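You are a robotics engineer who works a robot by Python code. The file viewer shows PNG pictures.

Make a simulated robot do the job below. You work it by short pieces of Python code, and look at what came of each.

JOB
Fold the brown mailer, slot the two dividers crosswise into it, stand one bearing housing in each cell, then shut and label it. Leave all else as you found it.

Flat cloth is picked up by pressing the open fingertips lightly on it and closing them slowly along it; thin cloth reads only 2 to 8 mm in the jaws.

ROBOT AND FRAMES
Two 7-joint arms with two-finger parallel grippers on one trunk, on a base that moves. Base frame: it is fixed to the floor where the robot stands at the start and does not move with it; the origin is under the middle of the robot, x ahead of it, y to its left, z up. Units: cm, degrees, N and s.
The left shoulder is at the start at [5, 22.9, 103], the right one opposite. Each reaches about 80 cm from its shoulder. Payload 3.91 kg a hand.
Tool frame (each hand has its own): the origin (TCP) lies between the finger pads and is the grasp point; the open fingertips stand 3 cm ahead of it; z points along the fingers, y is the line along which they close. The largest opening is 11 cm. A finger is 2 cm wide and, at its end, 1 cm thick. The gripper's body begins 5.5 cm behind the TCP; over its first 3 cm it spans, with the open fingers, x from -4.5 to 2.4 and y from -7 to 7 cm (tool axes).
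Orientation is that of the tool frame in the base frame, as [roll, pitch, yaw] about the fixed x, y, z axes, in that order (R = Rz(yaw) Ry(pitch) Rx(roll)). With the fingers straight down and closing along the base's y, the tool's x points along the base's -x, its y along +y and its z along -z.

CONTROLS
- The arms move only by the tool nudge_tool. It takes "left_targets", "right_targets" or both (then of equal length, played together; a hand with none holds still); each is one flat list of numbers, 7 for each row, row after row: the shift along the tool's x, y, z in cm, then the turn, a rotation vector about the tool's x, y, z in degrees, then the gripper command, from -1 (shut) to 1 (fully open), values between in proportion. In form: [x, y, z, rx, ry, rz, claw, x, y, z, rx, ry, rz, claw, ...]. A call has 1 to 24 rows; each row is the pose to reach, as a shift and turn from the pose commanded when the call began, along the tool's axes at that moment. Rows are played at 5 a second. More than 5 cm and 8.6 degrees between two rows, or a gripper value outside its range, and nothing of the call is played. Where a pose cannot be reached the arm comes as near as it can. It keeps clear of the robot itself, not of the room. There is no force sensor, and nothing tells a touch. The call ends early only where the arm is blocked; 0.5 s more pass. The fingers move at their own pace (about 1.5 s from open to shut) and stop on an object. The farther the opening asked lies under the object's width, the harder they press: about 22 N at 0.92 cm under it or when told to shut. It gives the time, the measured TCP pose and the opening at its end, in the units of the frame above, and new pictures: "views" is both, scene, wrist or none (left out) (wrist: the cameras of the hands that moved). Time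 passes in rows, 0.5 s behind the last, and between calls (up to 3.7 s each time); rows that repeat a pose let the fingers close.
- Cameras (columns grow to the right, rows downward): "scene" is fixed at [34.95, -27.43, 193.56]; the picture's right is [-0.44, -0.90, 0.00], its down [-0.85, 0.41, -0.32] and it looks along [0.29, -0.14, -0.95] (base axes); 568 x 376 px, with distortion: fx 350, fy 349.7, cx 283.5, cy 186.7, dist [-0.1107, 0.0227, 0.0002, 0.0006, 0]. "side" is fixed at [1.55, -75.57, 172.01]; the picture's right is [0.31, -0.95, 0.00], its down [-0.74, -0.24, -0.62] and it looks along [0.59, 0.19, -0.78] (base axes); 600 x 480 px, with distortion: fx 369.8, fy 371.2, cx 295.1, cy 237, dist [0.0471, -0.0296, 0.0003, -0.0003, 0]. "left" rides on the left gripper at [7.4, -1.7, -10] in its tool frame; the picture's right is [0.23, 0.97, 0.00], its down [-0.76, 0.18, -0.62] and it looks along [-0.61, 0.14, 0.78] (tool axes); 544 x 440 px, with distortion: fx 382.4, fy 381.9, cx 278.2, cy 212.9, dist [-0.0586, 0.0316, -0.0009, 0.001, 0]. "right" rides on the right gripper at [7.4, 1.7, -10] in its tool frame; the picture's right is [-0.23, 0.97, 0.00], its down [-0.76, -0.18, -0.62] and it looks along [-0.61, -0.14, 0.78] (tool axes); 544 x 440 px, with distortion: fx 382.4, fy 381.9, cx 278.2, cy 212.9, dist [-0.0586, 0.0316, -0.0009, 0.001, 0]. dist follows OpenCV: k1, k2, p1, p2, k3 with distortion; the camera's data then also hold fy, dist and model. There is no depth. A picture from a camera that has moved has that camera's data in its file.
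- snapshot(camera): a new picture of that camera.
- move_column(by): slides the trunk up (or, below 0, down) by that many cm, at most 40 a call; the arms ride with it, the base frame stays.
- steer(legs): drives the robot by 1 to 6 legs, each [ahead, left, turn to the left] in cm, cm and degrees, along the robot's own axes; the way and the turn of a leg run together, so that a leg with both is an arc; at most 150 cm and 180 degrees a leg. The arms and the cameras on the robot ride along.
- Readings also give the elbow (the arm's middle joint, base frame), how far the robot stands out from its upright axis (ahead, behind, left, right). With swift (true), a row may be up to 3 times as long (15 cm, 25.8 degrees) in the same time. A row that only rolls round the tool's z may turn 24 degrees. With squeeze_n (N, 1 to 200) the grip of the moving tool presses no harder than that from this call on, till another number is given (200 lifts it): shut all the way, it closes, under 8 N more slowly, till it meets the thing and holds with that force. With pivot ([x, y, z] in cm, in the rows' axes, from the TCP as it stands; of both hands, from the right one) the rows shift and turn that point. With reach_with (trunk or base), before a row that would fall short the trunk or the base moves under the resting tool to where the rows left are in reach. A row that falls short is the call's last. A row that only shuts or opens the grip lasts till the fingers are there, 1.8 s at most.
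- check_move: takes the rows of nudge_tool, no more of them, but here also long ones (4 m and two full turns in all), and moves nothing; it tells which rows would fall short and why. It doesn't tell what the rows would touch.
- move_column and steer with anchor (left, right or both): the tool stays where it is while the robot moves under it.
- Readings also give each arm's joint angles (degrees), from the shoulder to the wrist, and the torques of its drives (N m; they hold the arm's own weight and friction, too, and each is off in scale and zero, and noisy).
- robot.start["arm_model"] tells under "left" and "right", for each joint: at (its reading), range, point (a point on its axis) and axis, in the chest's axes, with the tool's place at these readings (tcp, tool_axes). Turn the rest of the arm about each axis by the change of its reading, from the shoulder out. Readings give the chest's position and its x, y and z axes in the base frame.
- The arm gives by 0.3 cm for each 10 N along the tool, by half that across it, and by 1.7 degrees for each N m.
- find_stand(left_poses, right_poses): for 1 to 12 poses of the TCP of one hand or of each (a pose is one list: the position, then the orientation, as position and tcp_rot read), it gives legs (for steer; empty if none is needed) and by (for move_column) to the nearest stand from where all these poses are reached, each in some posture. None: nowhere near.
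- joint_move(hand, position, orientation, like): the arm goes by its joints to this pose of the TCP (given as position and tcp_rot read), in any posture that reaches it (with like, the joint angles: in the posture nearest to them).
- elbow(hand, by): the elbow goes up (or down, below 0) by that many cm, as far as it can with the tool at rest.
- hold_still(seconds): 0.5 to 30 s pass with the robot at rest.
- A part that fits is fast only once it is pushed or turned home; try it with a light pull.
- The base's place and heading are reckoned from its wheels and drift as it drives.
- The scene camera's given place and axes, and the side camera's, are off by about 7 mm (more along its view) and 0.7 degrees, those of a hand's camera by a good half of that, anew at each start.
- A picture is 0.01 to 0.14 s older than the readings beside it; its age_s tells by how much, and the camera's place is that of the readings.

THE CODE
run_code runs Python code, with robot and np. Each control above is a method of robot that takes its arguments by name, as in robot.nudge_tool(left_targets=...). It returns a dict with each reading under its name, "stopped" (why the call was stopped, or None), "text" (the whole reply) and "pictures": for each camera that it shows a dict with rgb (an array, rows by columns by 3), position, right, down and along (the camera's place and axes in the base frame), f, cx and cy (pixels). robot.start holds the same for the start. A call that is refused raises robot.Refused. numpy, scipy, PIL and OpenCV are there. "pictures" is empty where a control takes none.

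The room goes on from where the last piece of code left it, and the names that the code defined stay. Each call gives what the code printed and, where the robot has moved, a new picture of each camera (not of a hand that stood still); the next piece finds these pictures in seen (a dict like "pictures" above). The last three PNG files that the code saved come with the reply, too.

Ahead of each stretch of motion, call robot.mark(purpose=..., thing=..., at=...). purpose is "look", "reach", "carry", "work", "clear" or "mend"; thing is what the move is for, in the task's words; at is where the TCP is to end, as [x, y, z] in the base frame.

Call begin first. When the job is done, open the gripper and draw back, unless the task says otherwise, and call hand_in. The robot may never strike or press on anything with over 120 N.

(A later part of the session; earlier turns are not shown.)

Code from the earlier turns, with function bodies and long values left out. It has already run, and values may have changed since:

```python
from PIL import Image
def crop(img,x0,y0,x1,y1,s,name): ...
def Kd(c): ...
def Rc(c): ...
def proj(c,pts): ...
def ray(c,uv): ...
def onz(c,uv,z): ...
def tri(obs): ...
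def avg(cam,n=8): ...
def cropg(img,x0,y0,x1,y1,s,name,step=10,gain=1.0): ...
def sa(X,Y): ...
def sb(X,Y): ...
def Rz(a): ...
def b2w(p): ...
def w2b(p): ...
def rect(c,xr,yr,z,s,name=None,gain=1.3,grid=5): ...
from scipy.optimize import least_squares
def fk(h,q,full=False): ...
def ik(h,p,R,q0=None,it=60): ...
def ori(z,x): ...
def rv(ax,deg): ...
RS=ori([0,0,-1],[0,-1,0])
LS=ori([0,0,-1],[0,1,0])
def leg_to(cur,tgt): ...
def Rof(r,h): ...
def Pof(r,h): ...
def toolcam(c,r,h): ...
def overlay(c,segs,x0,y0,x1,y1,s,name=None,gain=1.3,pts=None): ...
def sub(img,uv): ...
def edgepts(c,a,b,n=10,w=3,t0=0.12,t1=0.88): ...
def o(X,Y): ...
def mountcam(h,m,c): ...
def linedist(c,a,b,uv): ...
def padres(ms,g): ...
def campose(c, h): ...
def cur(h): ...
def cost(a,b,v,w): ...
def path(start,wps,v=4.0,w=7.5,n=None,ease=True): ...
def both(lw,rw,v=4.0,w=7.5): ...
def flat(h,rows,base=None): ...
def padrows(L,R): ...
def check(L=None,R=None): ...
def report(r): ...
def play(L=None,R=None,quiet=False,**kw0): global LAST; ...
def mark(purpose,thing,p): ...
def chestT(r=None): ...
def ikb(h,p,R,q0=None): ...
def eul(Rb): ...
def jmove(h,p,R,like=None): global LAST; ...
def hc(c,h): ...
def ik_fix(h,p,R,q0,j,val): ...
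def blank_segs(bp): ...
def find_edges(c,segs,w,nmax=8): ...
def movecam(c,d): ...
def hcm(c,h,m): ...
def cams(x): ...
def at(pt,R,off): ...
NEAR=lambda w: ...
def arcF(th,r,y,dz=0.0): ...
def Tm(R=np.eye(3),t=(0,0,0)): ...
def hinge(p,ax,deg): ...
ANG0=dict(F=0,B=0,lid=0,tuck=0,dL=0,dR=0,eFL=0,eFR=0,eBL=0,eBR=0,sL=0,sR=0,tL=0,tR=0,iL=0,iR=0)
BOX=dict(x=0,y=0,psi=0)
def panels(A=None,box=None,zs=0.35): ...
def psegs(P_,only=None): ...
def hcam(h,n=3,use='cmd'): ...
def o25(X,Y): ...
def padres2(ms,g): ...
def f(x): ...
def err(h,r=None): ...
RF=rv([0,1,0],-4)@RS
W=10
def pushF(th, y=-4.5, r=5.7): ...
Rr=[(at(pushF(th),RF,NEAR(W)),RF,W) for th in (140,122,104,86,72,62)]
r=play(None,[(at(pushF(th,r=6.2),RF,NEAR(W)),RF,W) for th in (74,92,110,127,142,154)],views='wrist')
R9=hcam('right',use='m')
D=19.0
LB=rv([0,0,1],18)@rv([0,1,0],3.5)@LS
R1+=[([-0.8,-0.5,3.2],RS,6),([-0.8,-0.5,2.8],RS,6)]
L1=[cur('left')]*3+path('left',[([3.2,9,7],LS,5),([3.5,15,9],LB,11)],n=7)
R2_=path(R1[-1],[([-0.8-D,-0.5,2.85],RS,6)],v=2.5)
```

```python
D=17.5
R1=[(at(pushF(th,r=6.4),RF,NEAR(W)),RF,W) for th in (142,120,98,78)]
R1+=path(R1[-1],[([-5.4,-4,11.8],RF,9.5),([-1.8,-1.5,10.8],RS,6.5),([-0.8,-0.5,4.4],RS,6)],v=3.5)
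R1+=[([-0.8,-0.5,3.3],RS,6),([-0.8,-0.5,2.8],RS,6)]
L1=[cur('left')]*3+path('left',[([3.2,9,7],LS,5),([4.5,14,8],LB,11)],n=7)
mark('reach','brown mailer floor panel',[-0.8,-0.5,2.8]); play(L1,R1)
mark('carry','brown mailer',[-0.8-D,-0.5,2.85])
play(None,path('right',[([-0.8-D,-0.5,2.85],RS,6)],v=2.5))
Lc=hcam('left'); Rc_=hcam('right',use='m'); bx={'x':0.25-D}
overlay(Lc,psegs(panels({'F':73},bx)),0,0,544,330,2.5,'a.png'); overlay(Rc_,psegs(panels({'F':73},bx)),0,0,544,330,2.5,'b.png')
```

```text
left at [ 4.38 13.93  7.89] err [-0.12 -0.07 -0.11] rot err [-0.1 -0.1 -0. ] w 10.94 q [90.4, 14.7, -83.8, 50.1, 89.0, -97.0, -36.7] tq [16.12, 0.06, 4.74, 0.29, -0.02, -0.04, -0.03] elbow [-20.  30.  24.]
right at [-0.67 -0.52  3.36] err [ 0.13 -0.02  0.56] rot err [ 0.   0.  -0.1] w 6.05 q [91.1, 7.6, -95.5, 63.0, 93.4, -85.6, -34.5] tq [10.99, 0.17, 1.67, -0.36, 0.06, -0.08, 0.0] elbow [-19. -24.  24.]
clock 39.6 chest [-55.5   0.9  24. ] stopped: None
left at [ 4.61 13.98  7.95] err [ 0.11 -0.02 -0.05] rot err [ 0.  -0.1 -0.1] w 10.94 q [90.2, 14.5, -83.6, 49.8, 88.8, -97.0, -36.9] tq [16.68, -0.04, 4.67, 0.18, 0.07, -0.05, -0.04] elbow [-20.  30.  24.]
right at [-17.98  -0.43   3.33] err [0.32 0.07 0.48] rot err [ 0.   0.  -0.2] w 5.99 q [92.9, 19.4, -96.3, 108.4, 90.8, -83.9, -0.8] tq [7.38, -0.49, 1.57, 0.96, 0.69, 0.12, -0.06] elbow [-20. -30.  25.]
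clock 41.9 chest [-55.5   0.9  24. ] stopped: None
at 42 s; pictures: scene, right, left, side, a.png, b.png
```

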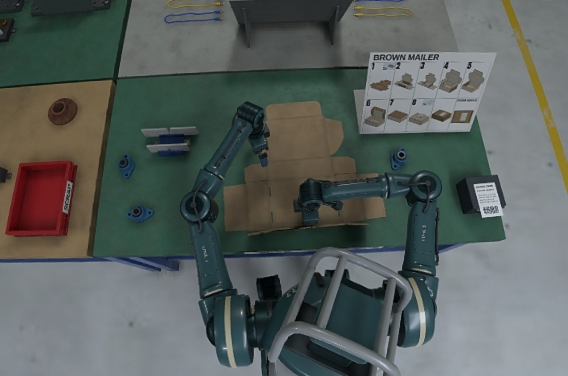

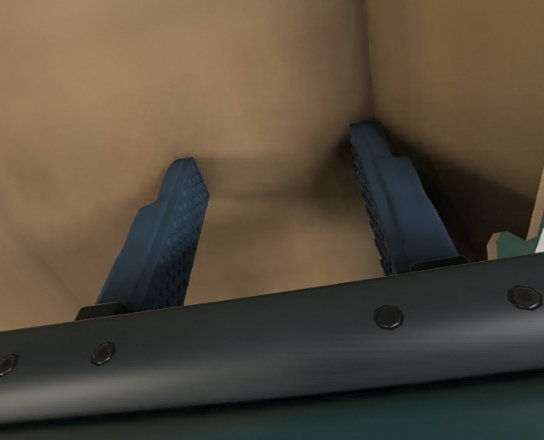

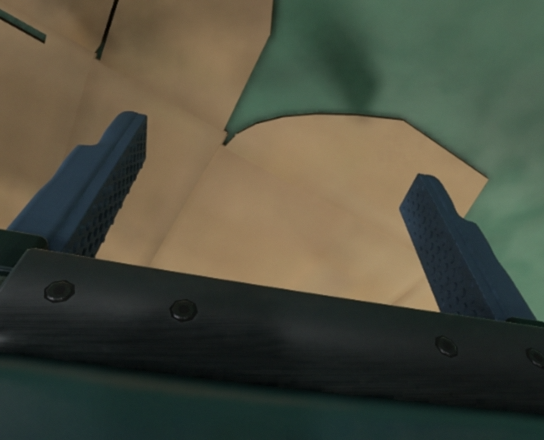

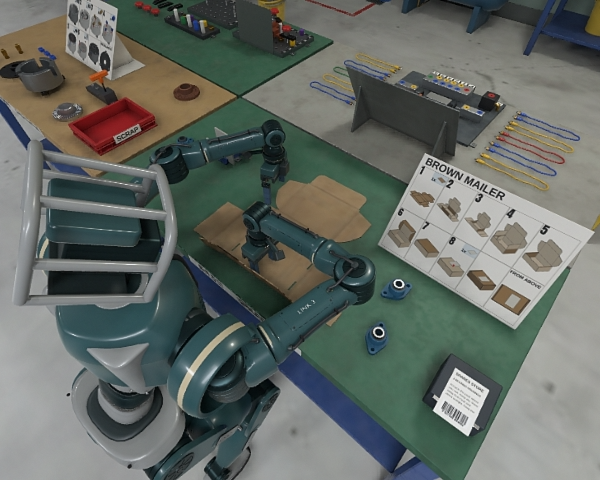

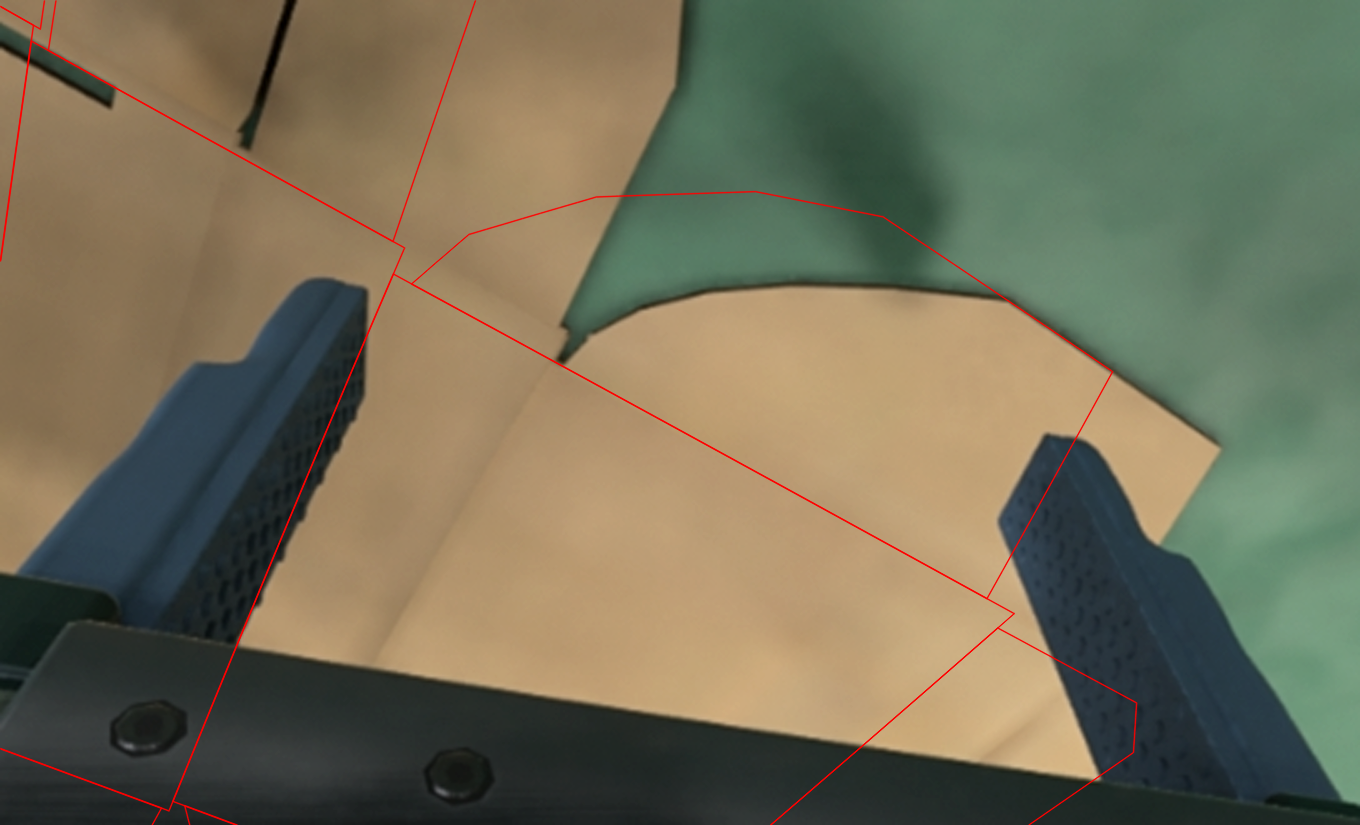

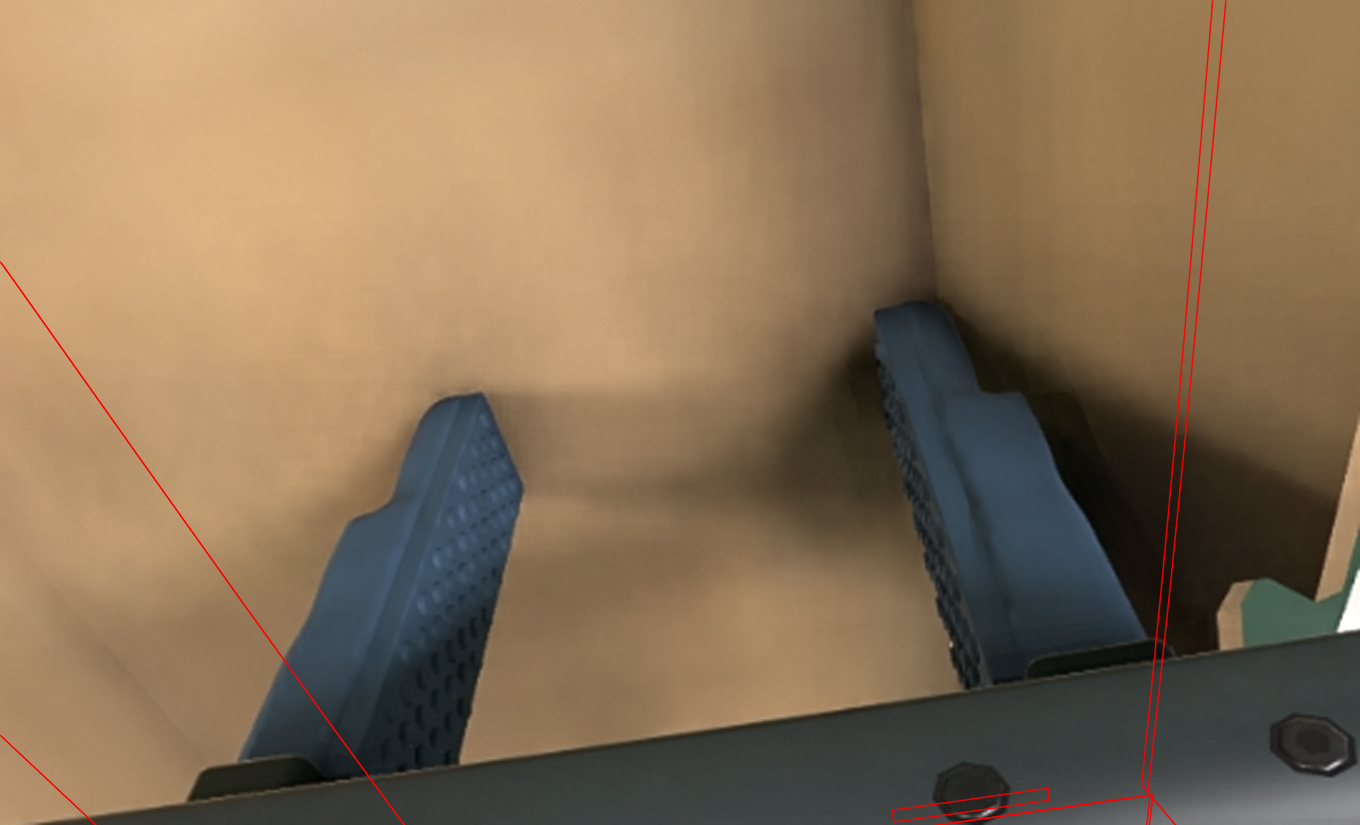

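```python
mark('carry','brown mailer',[-22.1,-0.5,2.85])
play(None,path('right',[([-22.1,-0.5,2.9],RS,6)],v=1.5))
Lc=hcam('left')
rect(Lc,(-14,18),(2,22),0.3,36,'a.png',grid=2)
```

```text
left at [ 4.61 13.98  7.91] err [ 0.11 -0.02 -0.09] rot err [-0.1 -0.1  0.1] w 10.94 q [90.2, 14.5, -83.6, 49.8, 88.8, -97.0, -36.9] tq [16.76, -0.3, 4.52, 0.29, 0.04, -0.12, 0.01] elbow [-20.  30.  24.]
right at [-21.79  -0.58   3.16] err [ 0.31 -0.08  0.26] rot err [ 0.1 -0.  -0.1] w 5.98 q [92.8, 19.7, -96.1, 116.1, 90.0, -84.1, 6.6] tq [6.82, -0.13, 1.24, 1.07, 0.67, 0.2, -0.03] elbow [-21. -31.  25.]
clock 43.0 chest [-55.5   0.9  24. ] stopped: None
at 43 s; pictures: scene, right, side, a.png
```

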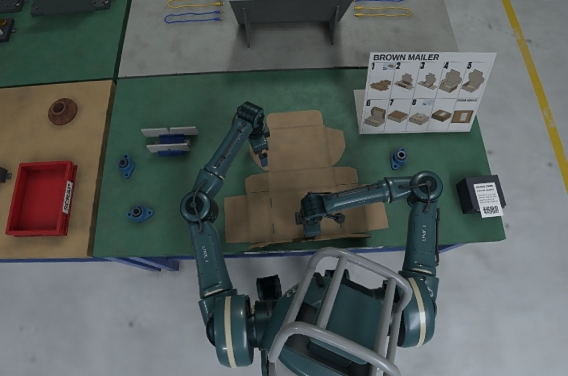

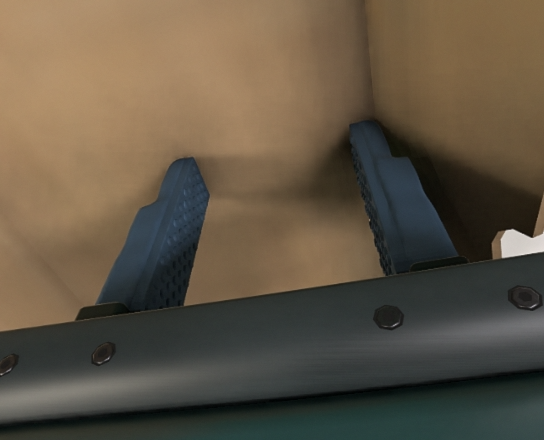

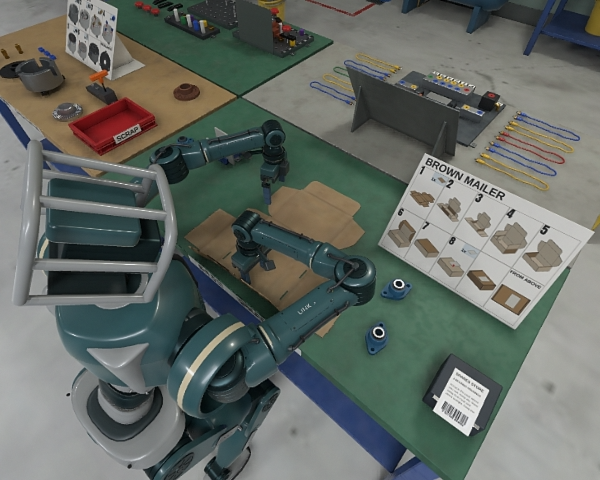

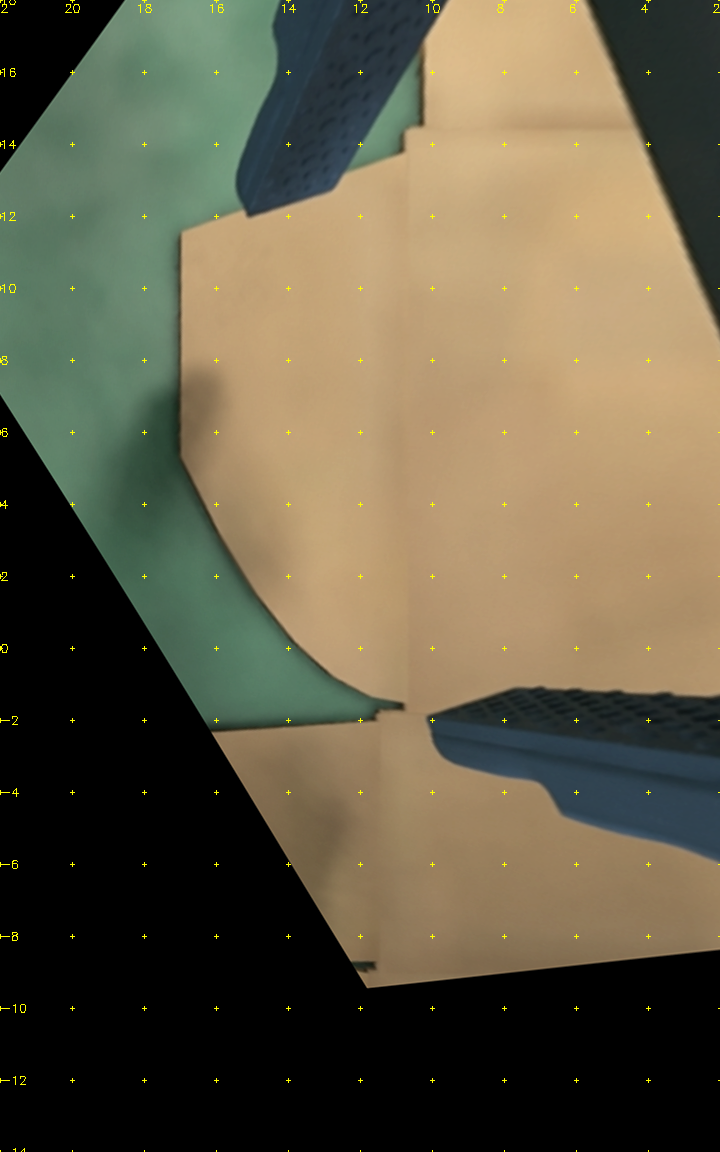

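```python
BOX.update(x=-17.35,y=0.0,psi=0.0)
import inspect
_p=panels
def panels(A=None,box=None,zs=0.33):
    a=dict(ANG0); a.update(ANG); a.update(A or {}); b=dict(BOX); b.update(box or {}); hz=0.2
    T0=Tm(Rz(b['psi']),(b['x'],b['y'],b.get('z',0))); out={}
    def add(n,T,poly): out[n]=(np.c_[np.array(poly,float),np.full(len(poly),zs),np.ones(len(poly))]@T.T)[:,:3]
    add('base',T0,[(-8.4,-11.75),(8.4,-11.75),(8.4,11.75),(-8.4,11.75)])
    TF=T0@hinge((-8.4,0,hz),(0,1,0),a['F']); add('F',TF,[(-8.4,-11.45),(-15.65,-11.45),(-15.65,-1.05),(-14.62,0),(-15.65,1.05),(-15.65,11.45),(-8.4,11.45)])
    TB=T0@hinge((8.4,0,hz),(0,-1,0),a['B']); add('B',TB,[(8.4,-11.45),(15.65,-11.45),(15.65,11.45),(8.4,11.45)])
    TL=TB@hinge((15.65,0,hz),(0,-1,0),a['lid']); add('lid',TL,[(15.65,-10.75),(31.85,-10.75),(31.85,10.75),(15.65,10.75)])
    TT=TL@hinge((31.85,0,hz),(0,-1,0),a['tuck']); add('tuck',TT,[(31.85,-10.25),(37,-10.25),(38.4,-8.8),(38.4,8.8),(37,10.25),(31.85,10.25)])
    for s_,n in ((1,'L'),(-1,'R')):
        T=TF@hinge((0,s_*11.45,hz),(s_,0,0),a['eF'+n]); add('eF'+n,T,[(-8.65,s_*11.45),(-8.65,s_*19.1),(-8.95,s_*19.4),(-13.85,s_*19.4),(-15.05,s_*17),(-15.4,s_*11.45)])
        T=TB@hinge((0,s_*11.45,hz),(s_,0,0),a['eB'+n]); add('eB'+n,T,[(8.65,s_*11.45),(8.65,s_*19.1),(8.95,s_*19.4),(13.85,s_*19.4),(15.05,s_*17),(15.4,s_*11.45)])
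        T=TL@hinge((0,s_*10.75,hz),(s_,0,0),a['d'+n]); add('d'+n,T,[(x_,s_*y_) for x_,y_ in [(15.85,10.75),(16.0,11.7),(16.55,12.7),(17.6,13.9),(18.9,14.9),(20.5,15.9),(22.7,17.0),(28.9,17),(31.15,10.75)]])
        T=T0@hinge((0,s_*11.75,hz),(s_,0,0),a['s'+n]); add('s'+n,T,[(-8.52,s_*11.75),(-8.52,s_*19.1),(8.52,s_*19.1),(8.52,s_*11.75)])
        T=T@hinge((0,s_*19.1,hz),(s_,0,0),a['t'+n]); T=T@hinge((0,s_*19.7,hz),(s_,0,0),a['i'+n])
        add('i'+n,T,[(-8.0,s_*19.7),(-8.0,s_*26.8),(8.0,s_*26.8),(8.0,s_*19.7)])
        for sx in (1,-1): add('slot%s%d'%(n,sx),T0,[(sx*2.71,s_*10.9),(sx*6.2,s_*10.9),(sx*6.2,s_*11.37),(sx*2.71,s_*11.37)])
    return out
ANG={'F':73}
HB=np.array([-8.95,0,0.2]); RB_=21.13; UB=15.3
def LBo(th): return rv([0,0,1],np.degrees(np.arctan(np.tan(np.radians(19.6))*max(0,np.cos(np.radians(th))))))@rv([0,1,0],3.5*max(0,min(1,(90-th)/40)))@LS
def arcB(th,r,dz=0.0,y=UB):
    t=np.radians(th); return HB+[r*np.cos(t)-dz*np.sin(t),y,r*np.sin(t)+dz*np.cos(t)]
FARL=lambda w:(0,w/2,3)
n0=np.array([np.cos(np.radians(19.6)),np.sin(np.radians(19.6)),0]); C0=np.array([12.18,UB,0]); R_=LBo(0)
L1=path('left',[(at(C0+0.7*n0+[0,0,1.5],R_,FARL(11)),R_,11),(at(C0+0.55*n0+[0,0,0.3],R_,FARL(11)),R_,11)],v=2)
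L1+=[(at(C0+k*n0+[0,0,z],R_,FARL(11)),R_,11) for k,z in ((0.5,-0.15),(0.45,-0.2),(0.05,-0.2),(-0.35,-0.2),(-0.65,-0.2))]
R1=path('right',[([-21.8,-0.5,2.35],RS,6)],n=3)
L2_=[(at(arcB(th,RB_-0.68,-0.3),LBo(th),FARL(11)),LBo(th),11) for th in (1,3,6,10,15,21)]
check(L1+L2_,R1)
mark('reach','brown mailer lid edge',L1[-1][0]); r=play(L1,R1,views='wrist'); PICS=[r['pictures']['left']]
Image.fromarray(PICS[0]['rgb']).resize((1088,880)).save('a.png')
```

```text
16 rows: every row is in reach
left at [ 7.  13.7  3.3] err [0.44 0.4  0.17] rot err [ 0.6 -1.3  0.2] w 11.03 q [86.2, 8.1, -83.9, 37.0, 84.8, -91.8, -41.8] tq [13.13, -4.18, 4.0, 3.78, 2.47, -2.55, 0.01] elbow [-20.  26.  22.]
right at [-21.83  -0.39   3.29] err [-0.03  0.11  0.94] rot err [-0.   0.   0.3] w 5.99 q [92.7, 19.6, -96.1, 116.0, 90.1, -84.2, 6.2] tq [5.49, 0.4, -1.58, -2.55, -1.67, 1.01, 0.09] elbow [-20. -30.  25.]
clock 45.4 chest [-55.5   0.9  24. ] stopped: None
at 45 s; pictures: scene, left, side, a.png
```

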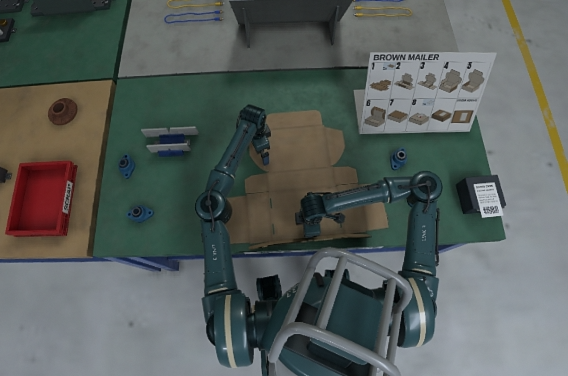

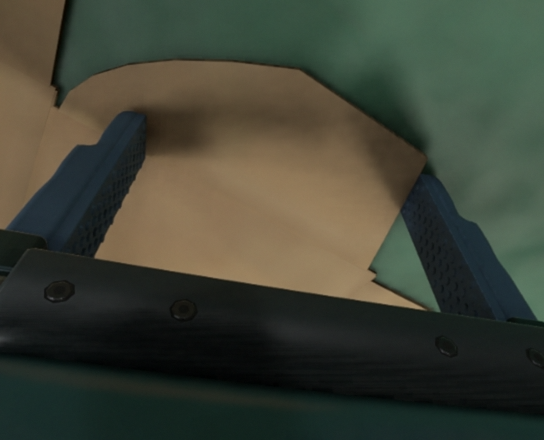

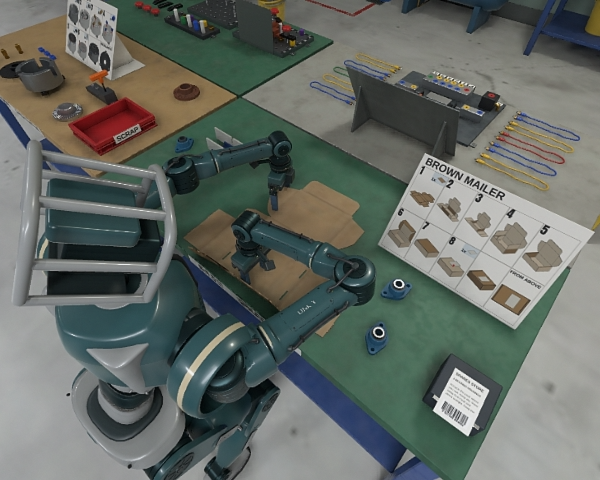

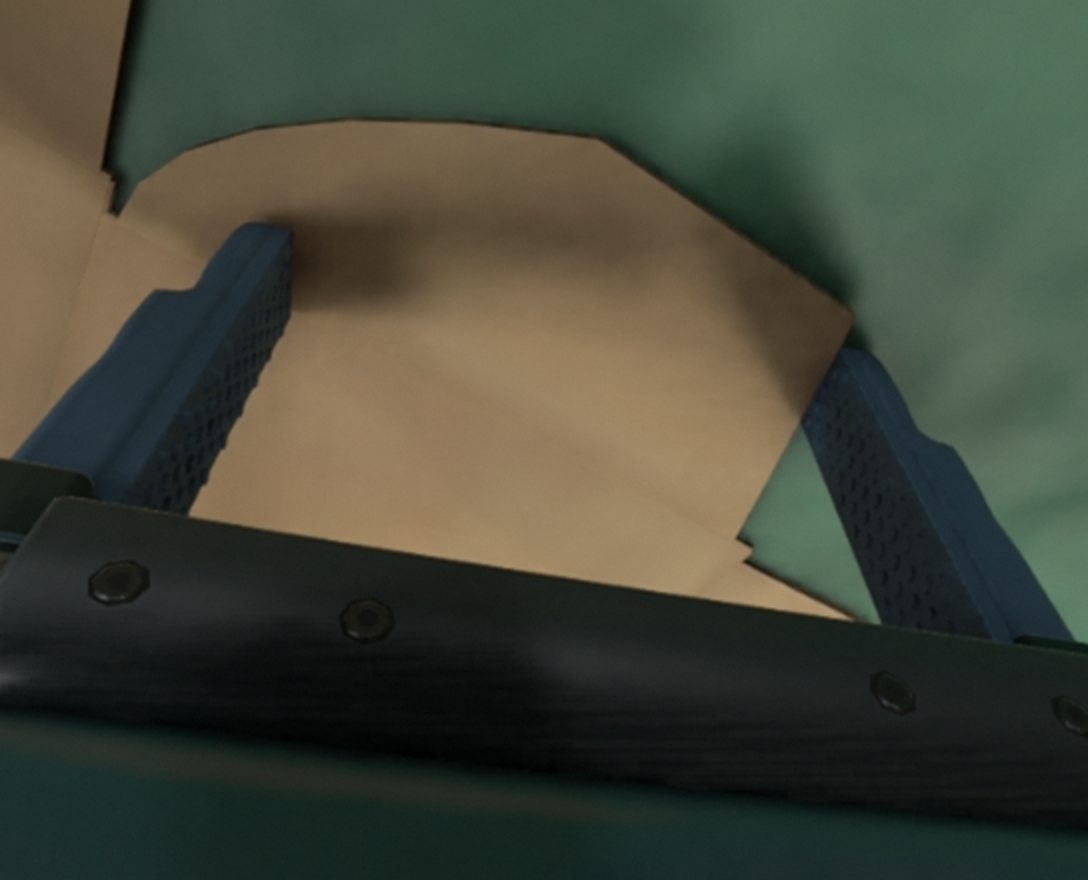

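```python
L2_=[(at(arcB(th,RB_-0.55,-0.3),LBo(th),FARL(11)),LBo(th),11) for th in (1,3,6,10,15,21,26)]
mark('work','brown mailer back wall',L2_[-1][0]); r=play(L2_)
Lc=hcam('left',2,use='m'); overlay(Lc,psegs(panels({'B':26})),0,0,544,330,2.5,'a.png')
Dc=avg('side',3); cropg(Dc['rgb'],180,130,400,340,5,'b.png',step=20,gain=1.4)
```

```text
left at [ 4.83 13.82 12.22] err [ 0.2   0.14 -0.06] rot err [ 0.2 -1.1  0.6] w 11.02 q [93.9, 13.0, -82.0, 47.3, 88.7, -100.5, -37.3] tq [14.75, -3.0, 4.58, 1.62, 1.62, -1.13, -0.18] elbow [-20.  29.  26.]
right at [-21.85  -0.38   3.29] err [-0.05  0.12  0.94] rot err [0.1 0.  0.3] w 5.99 q [92.6, 19.6, -96.2, 115.9, 90.0, -84.1, 6.1] tq [5.48, 0.29, -1.66, -2.17, -1.43, 0.9, 0.21] elbow [-20. -30.  25.]
clock 47.1 chest [-55.5   0.9  24.1] stopped: None
at 47 s; pictures: scene, left, side, a.png, b.png
```

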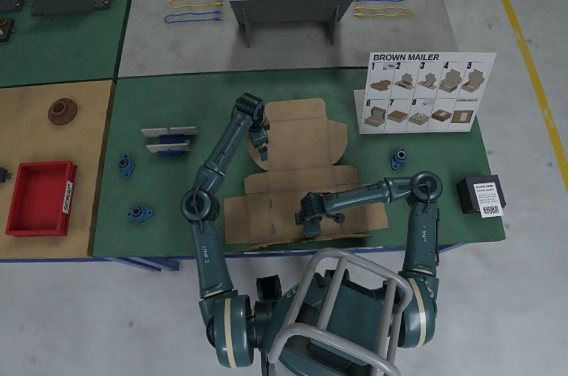

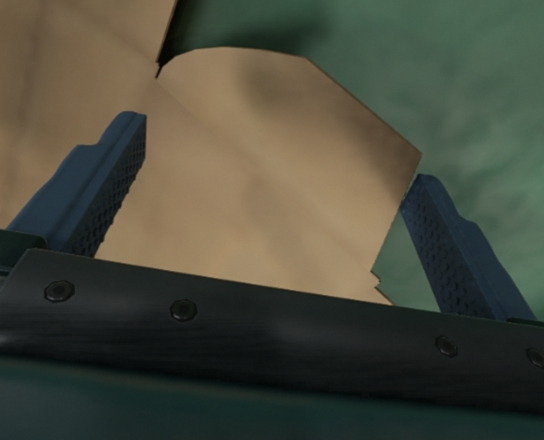

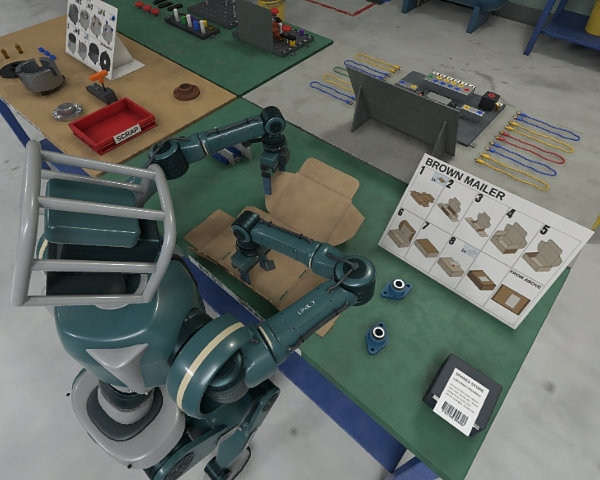

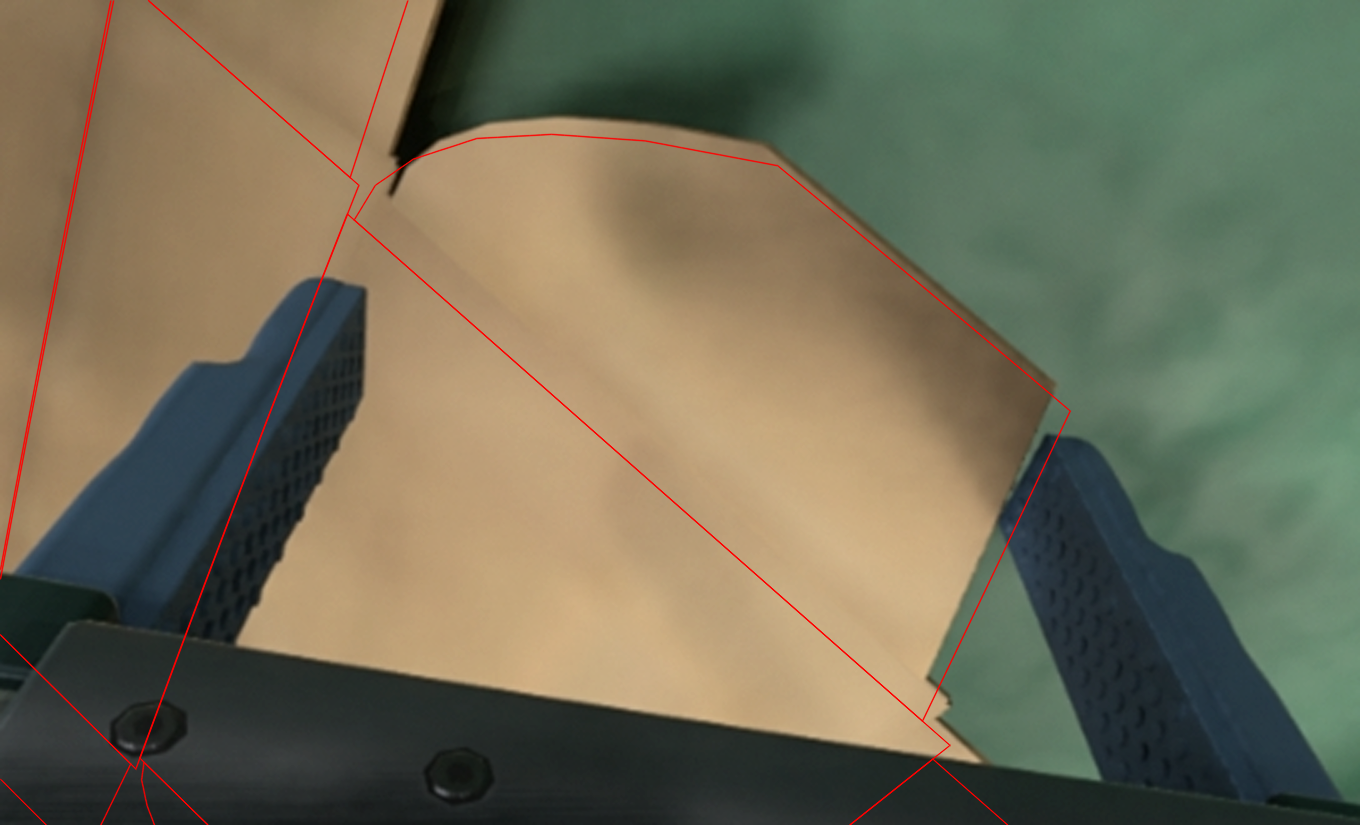

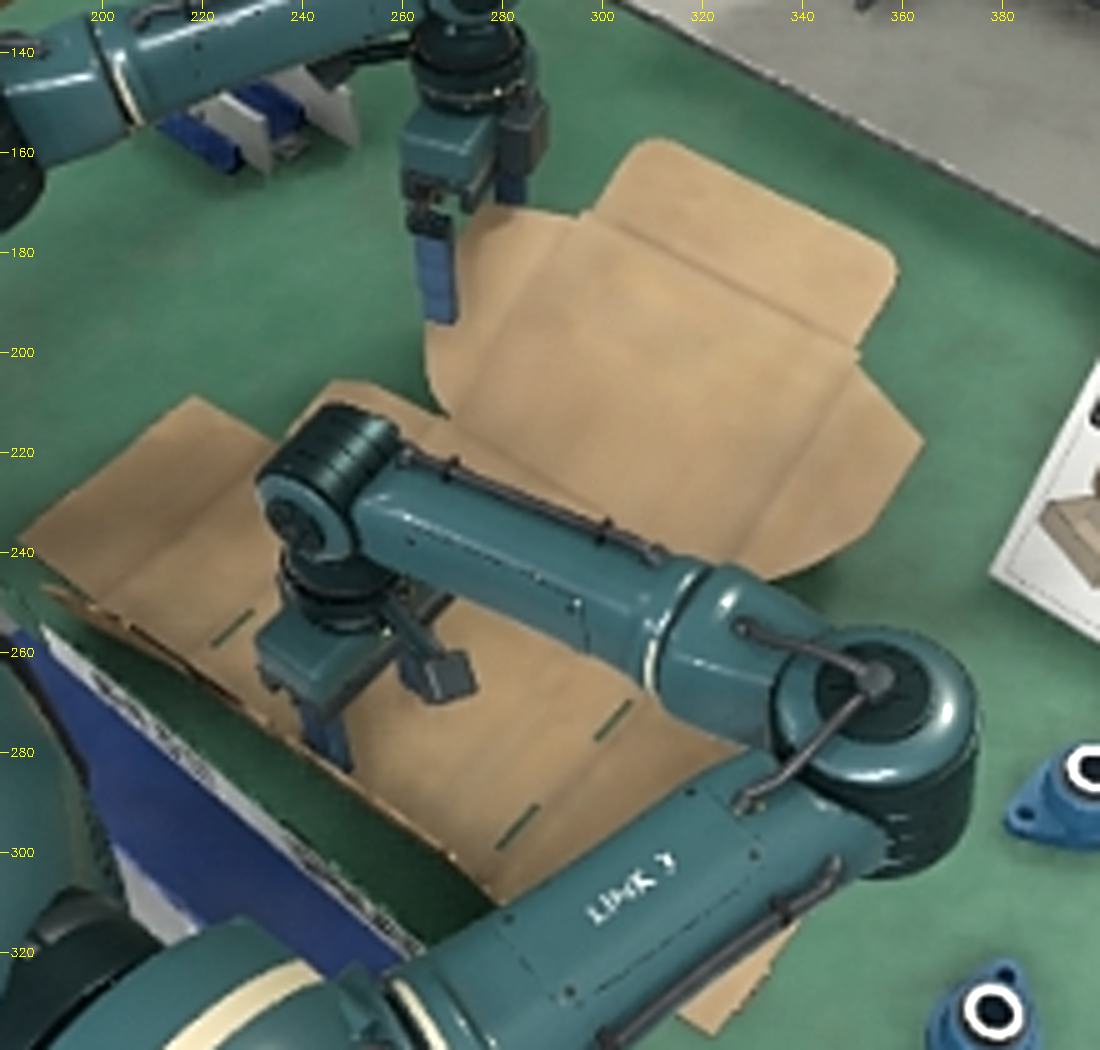

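```python
def fit(obs,free,prior=None,A0=None,show=True):
    """obs: (cam,panel,vertex index,(u,v)); free: names of angles or x,y,psi"""
    A0=dict(A0 or {}); allv={**ANG0,**ANG,**BOX,**A0}; x0=np.array([allv.get(k,0.) for k in free],float)
    def un(x):
        d=dict(A0); d.update(zip(free,x)); return {k:v for k,v in d.items() if k in ANG0},{k:v for k,v in d.items() if k not in ANG0}
    def f(x):
        P_=panels(*un(x)); r_=[proj(c,b2w(P_[n][i]))[0]-uv for c,n,i,uv in obs]
        return np.r_[np.concatenate(r_),(x-x0)/[ (prior or {}).get(k,60 if k in ANG0 else 2) for k in free]]
    s=least_squares(f,x0,loss='soft_l1',f_scale=2); out=dict(zip(free,s.x.round(2).tolist()))
    if show: print(out,'res',np.linalg.norm(s.fun[:2*len(obs)].reshape(-1,2),axis=1).round(1))
    return out
fit([(Lc,'dL',0,o25(388,195)),(Lc,'dL',6,o25(765,145)),(Lc,'dL',7,o25(1050,387)),(Lc,'dL',8,o25(928,678)),(Lc,'B',2,o25(400,165)),(Lc,'lid',2,o25(950,703))],['B','lid','dL','x','y'],{'x':.1,'y':.1},{'B':22,'lid':5})
```

```text
{'B': 13.31, 'lid': 14.63, 'dL': 9.31, 'x': -17.58, 'y': 0.18} res [1.6 0.3 1.5 2.2 0.9 0.7]
at 47 s; pictures: none, as the robot has not moved
```

```python
IC=lambda w:(-0.97,w/2,3)
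p_,R_,w_=cur('left'); pc=p_+R_@IC(11); d=pc-HB; rc=np.hypot(d[0],d[2]); tc=np.degrees(np.arctan2(d[2],d[0])); uc=pc[1]; print(pc,rc,tc)
def liftB(th,r,w): R_=LBo(th); return (at(arcB(th,r,0,uc),R_,IC(w)),R_,w)
L2_=[liftB(th,rc+0.02,11) for th in (29,35,42,49,56,63,70,76,81,84)]
check(L2_)
mark('work','brown mailer back wall',L2_[-1][0]); r=play(L2_)
Lc=hcam('left',2,use='m'); overlay(Lc,psegs(panels({'B':75,'lid':14,'dL':8},{'x':-17.55,'y':0.15})),0,0,544,330,2.5,'a.png')
Dc=avg('side',3); cropg(Dc['rgb'],180,130,400,340,5,'b.png',step=20,gain=1.4)
```

```text
[ 9.97436396 14.37616096  8.95203999] 20.850173983871457 24.81934828070729
10 rows: every row is in reach
left at [-12.26  15.24  23.94] err [ 0.01  0.1  -0.07] rot err [-0.1  0.1 -0.1] w 10.96 q [115.3, 35.3, -89.1, 95.7, 113.1, -103.2, -24.8] tq [11.61, -1.48, 5.79, -2.38, -0.08, 0.02, -0.09] elbow [-27.  41.  35.]
right at [-21.83  -0.37   3.29] err [-0.03  0.13  0.94] rot err [0.1 0.  0.3] w 5.99 q [92.7, 19.6, -96.0, 115.8, 90.2, -84.2, 6.0] tq [5.16, 0.29, -1.57, -1.98, -1.1, 0.78, 0.11] elbow [-21. -30.  25.]
clock 50.3 chest [-55.6   0.8  24.1] stopped: None
at 50 s; pictures: scene, left, side, a.png, b.png
```

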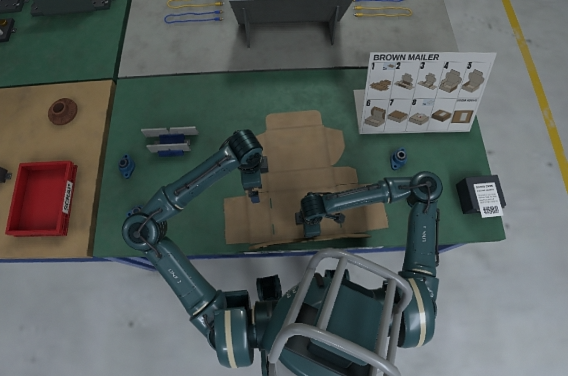

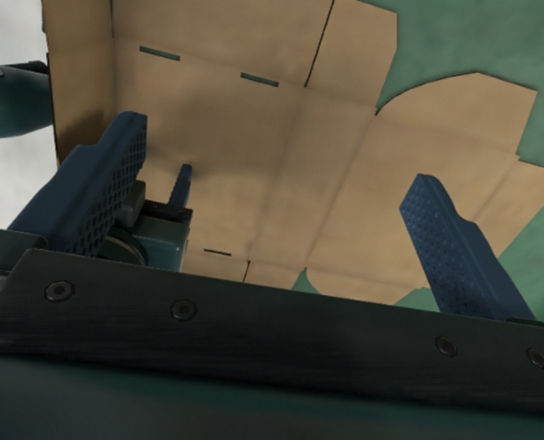

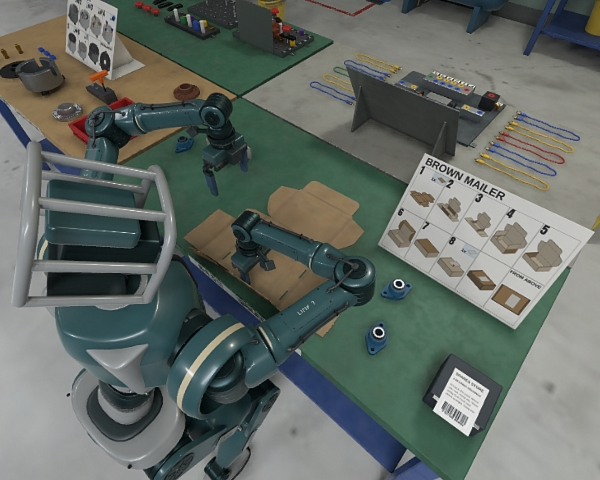

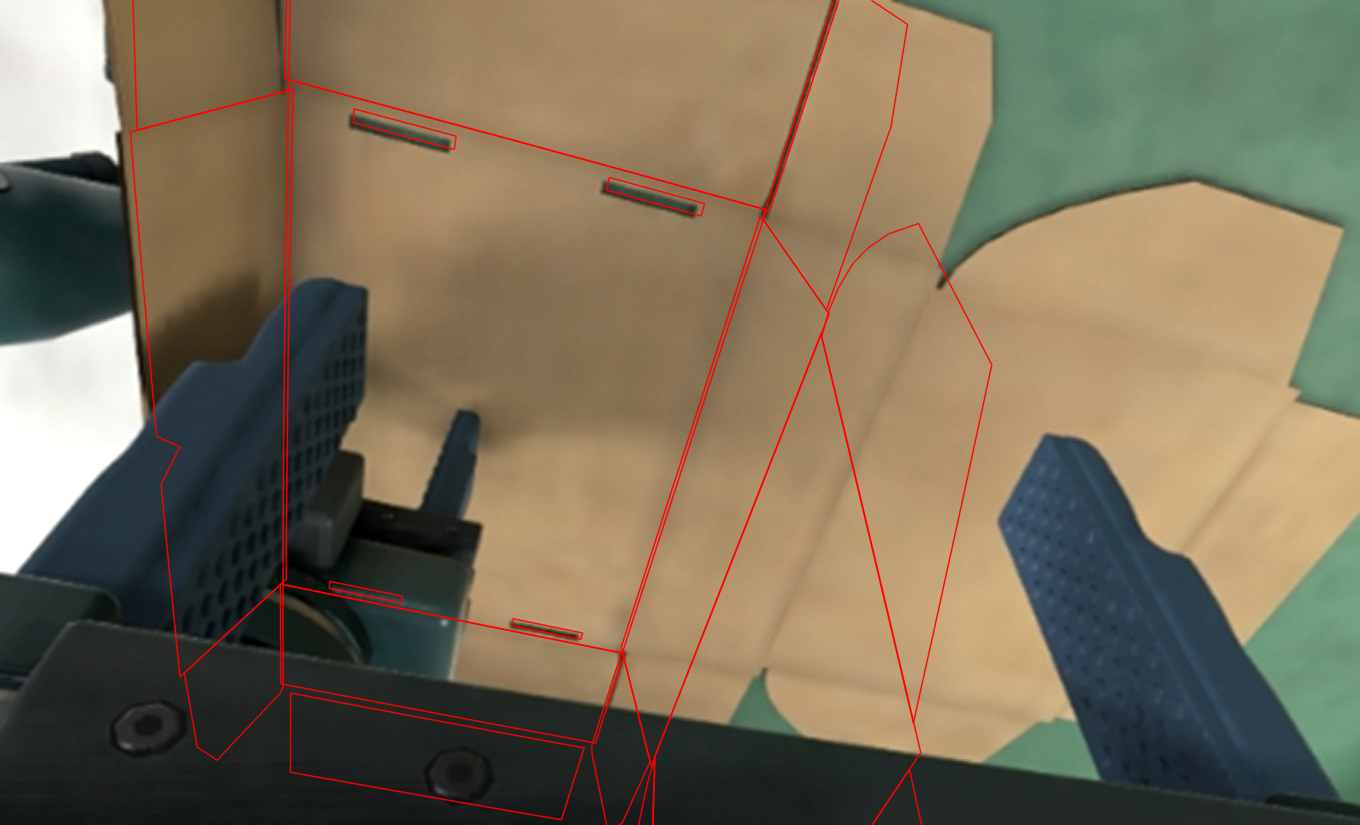

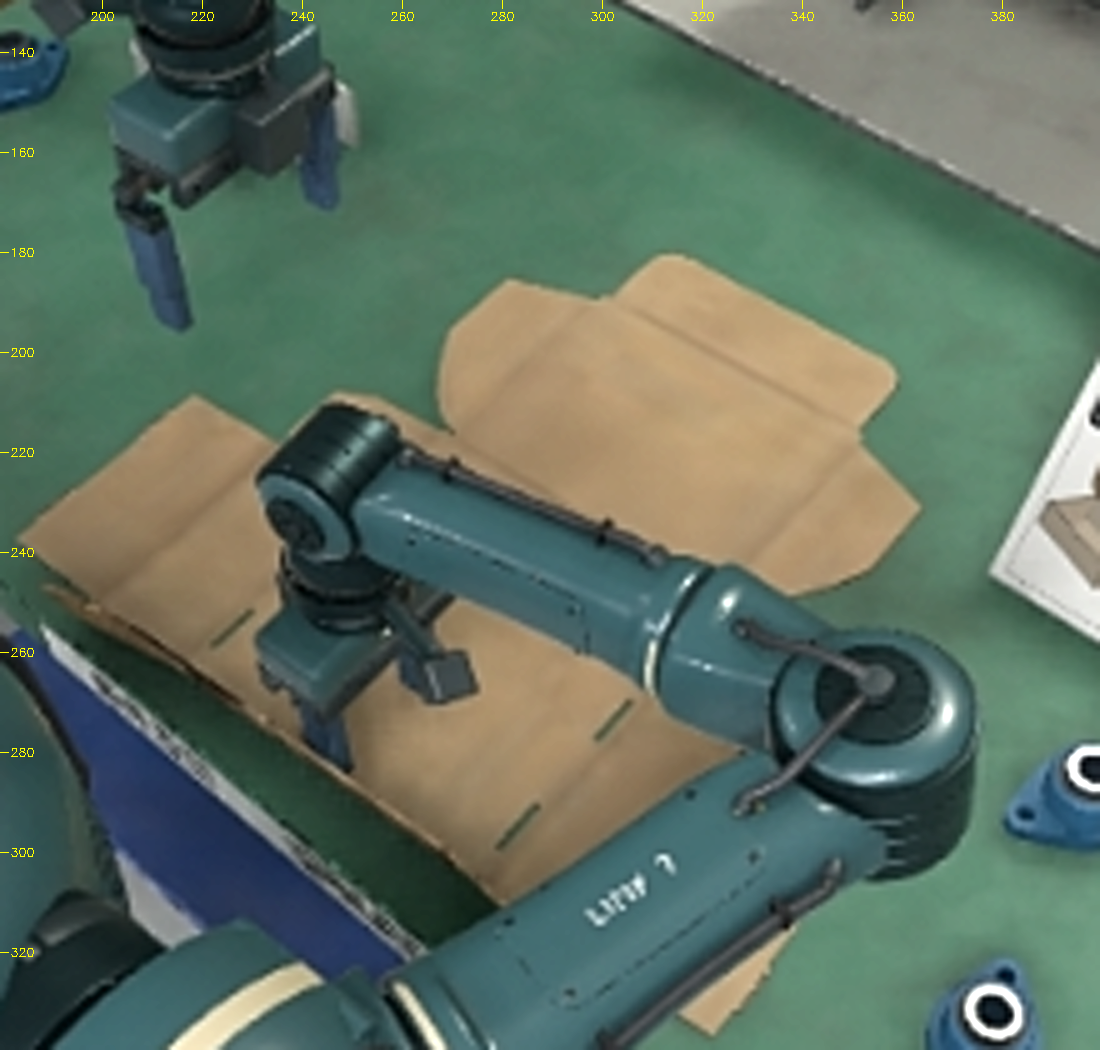

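```python
cropg(Lc['rgb'],280,0,544,320,4,'a.png',step=20,gain=1.3)
Sc=avg('scene',6); Dc=avg('side',6)
cropg(Sc['rgb'],220,100,360,200,8,'b.png',step=10,gain=1.5)
cropg(Dc['rgb'],255,170,375,260,9,'c.png',step=10,gain=1.3)
```

```text
at 50 s; pictures: a.png, b.png, c.png
```

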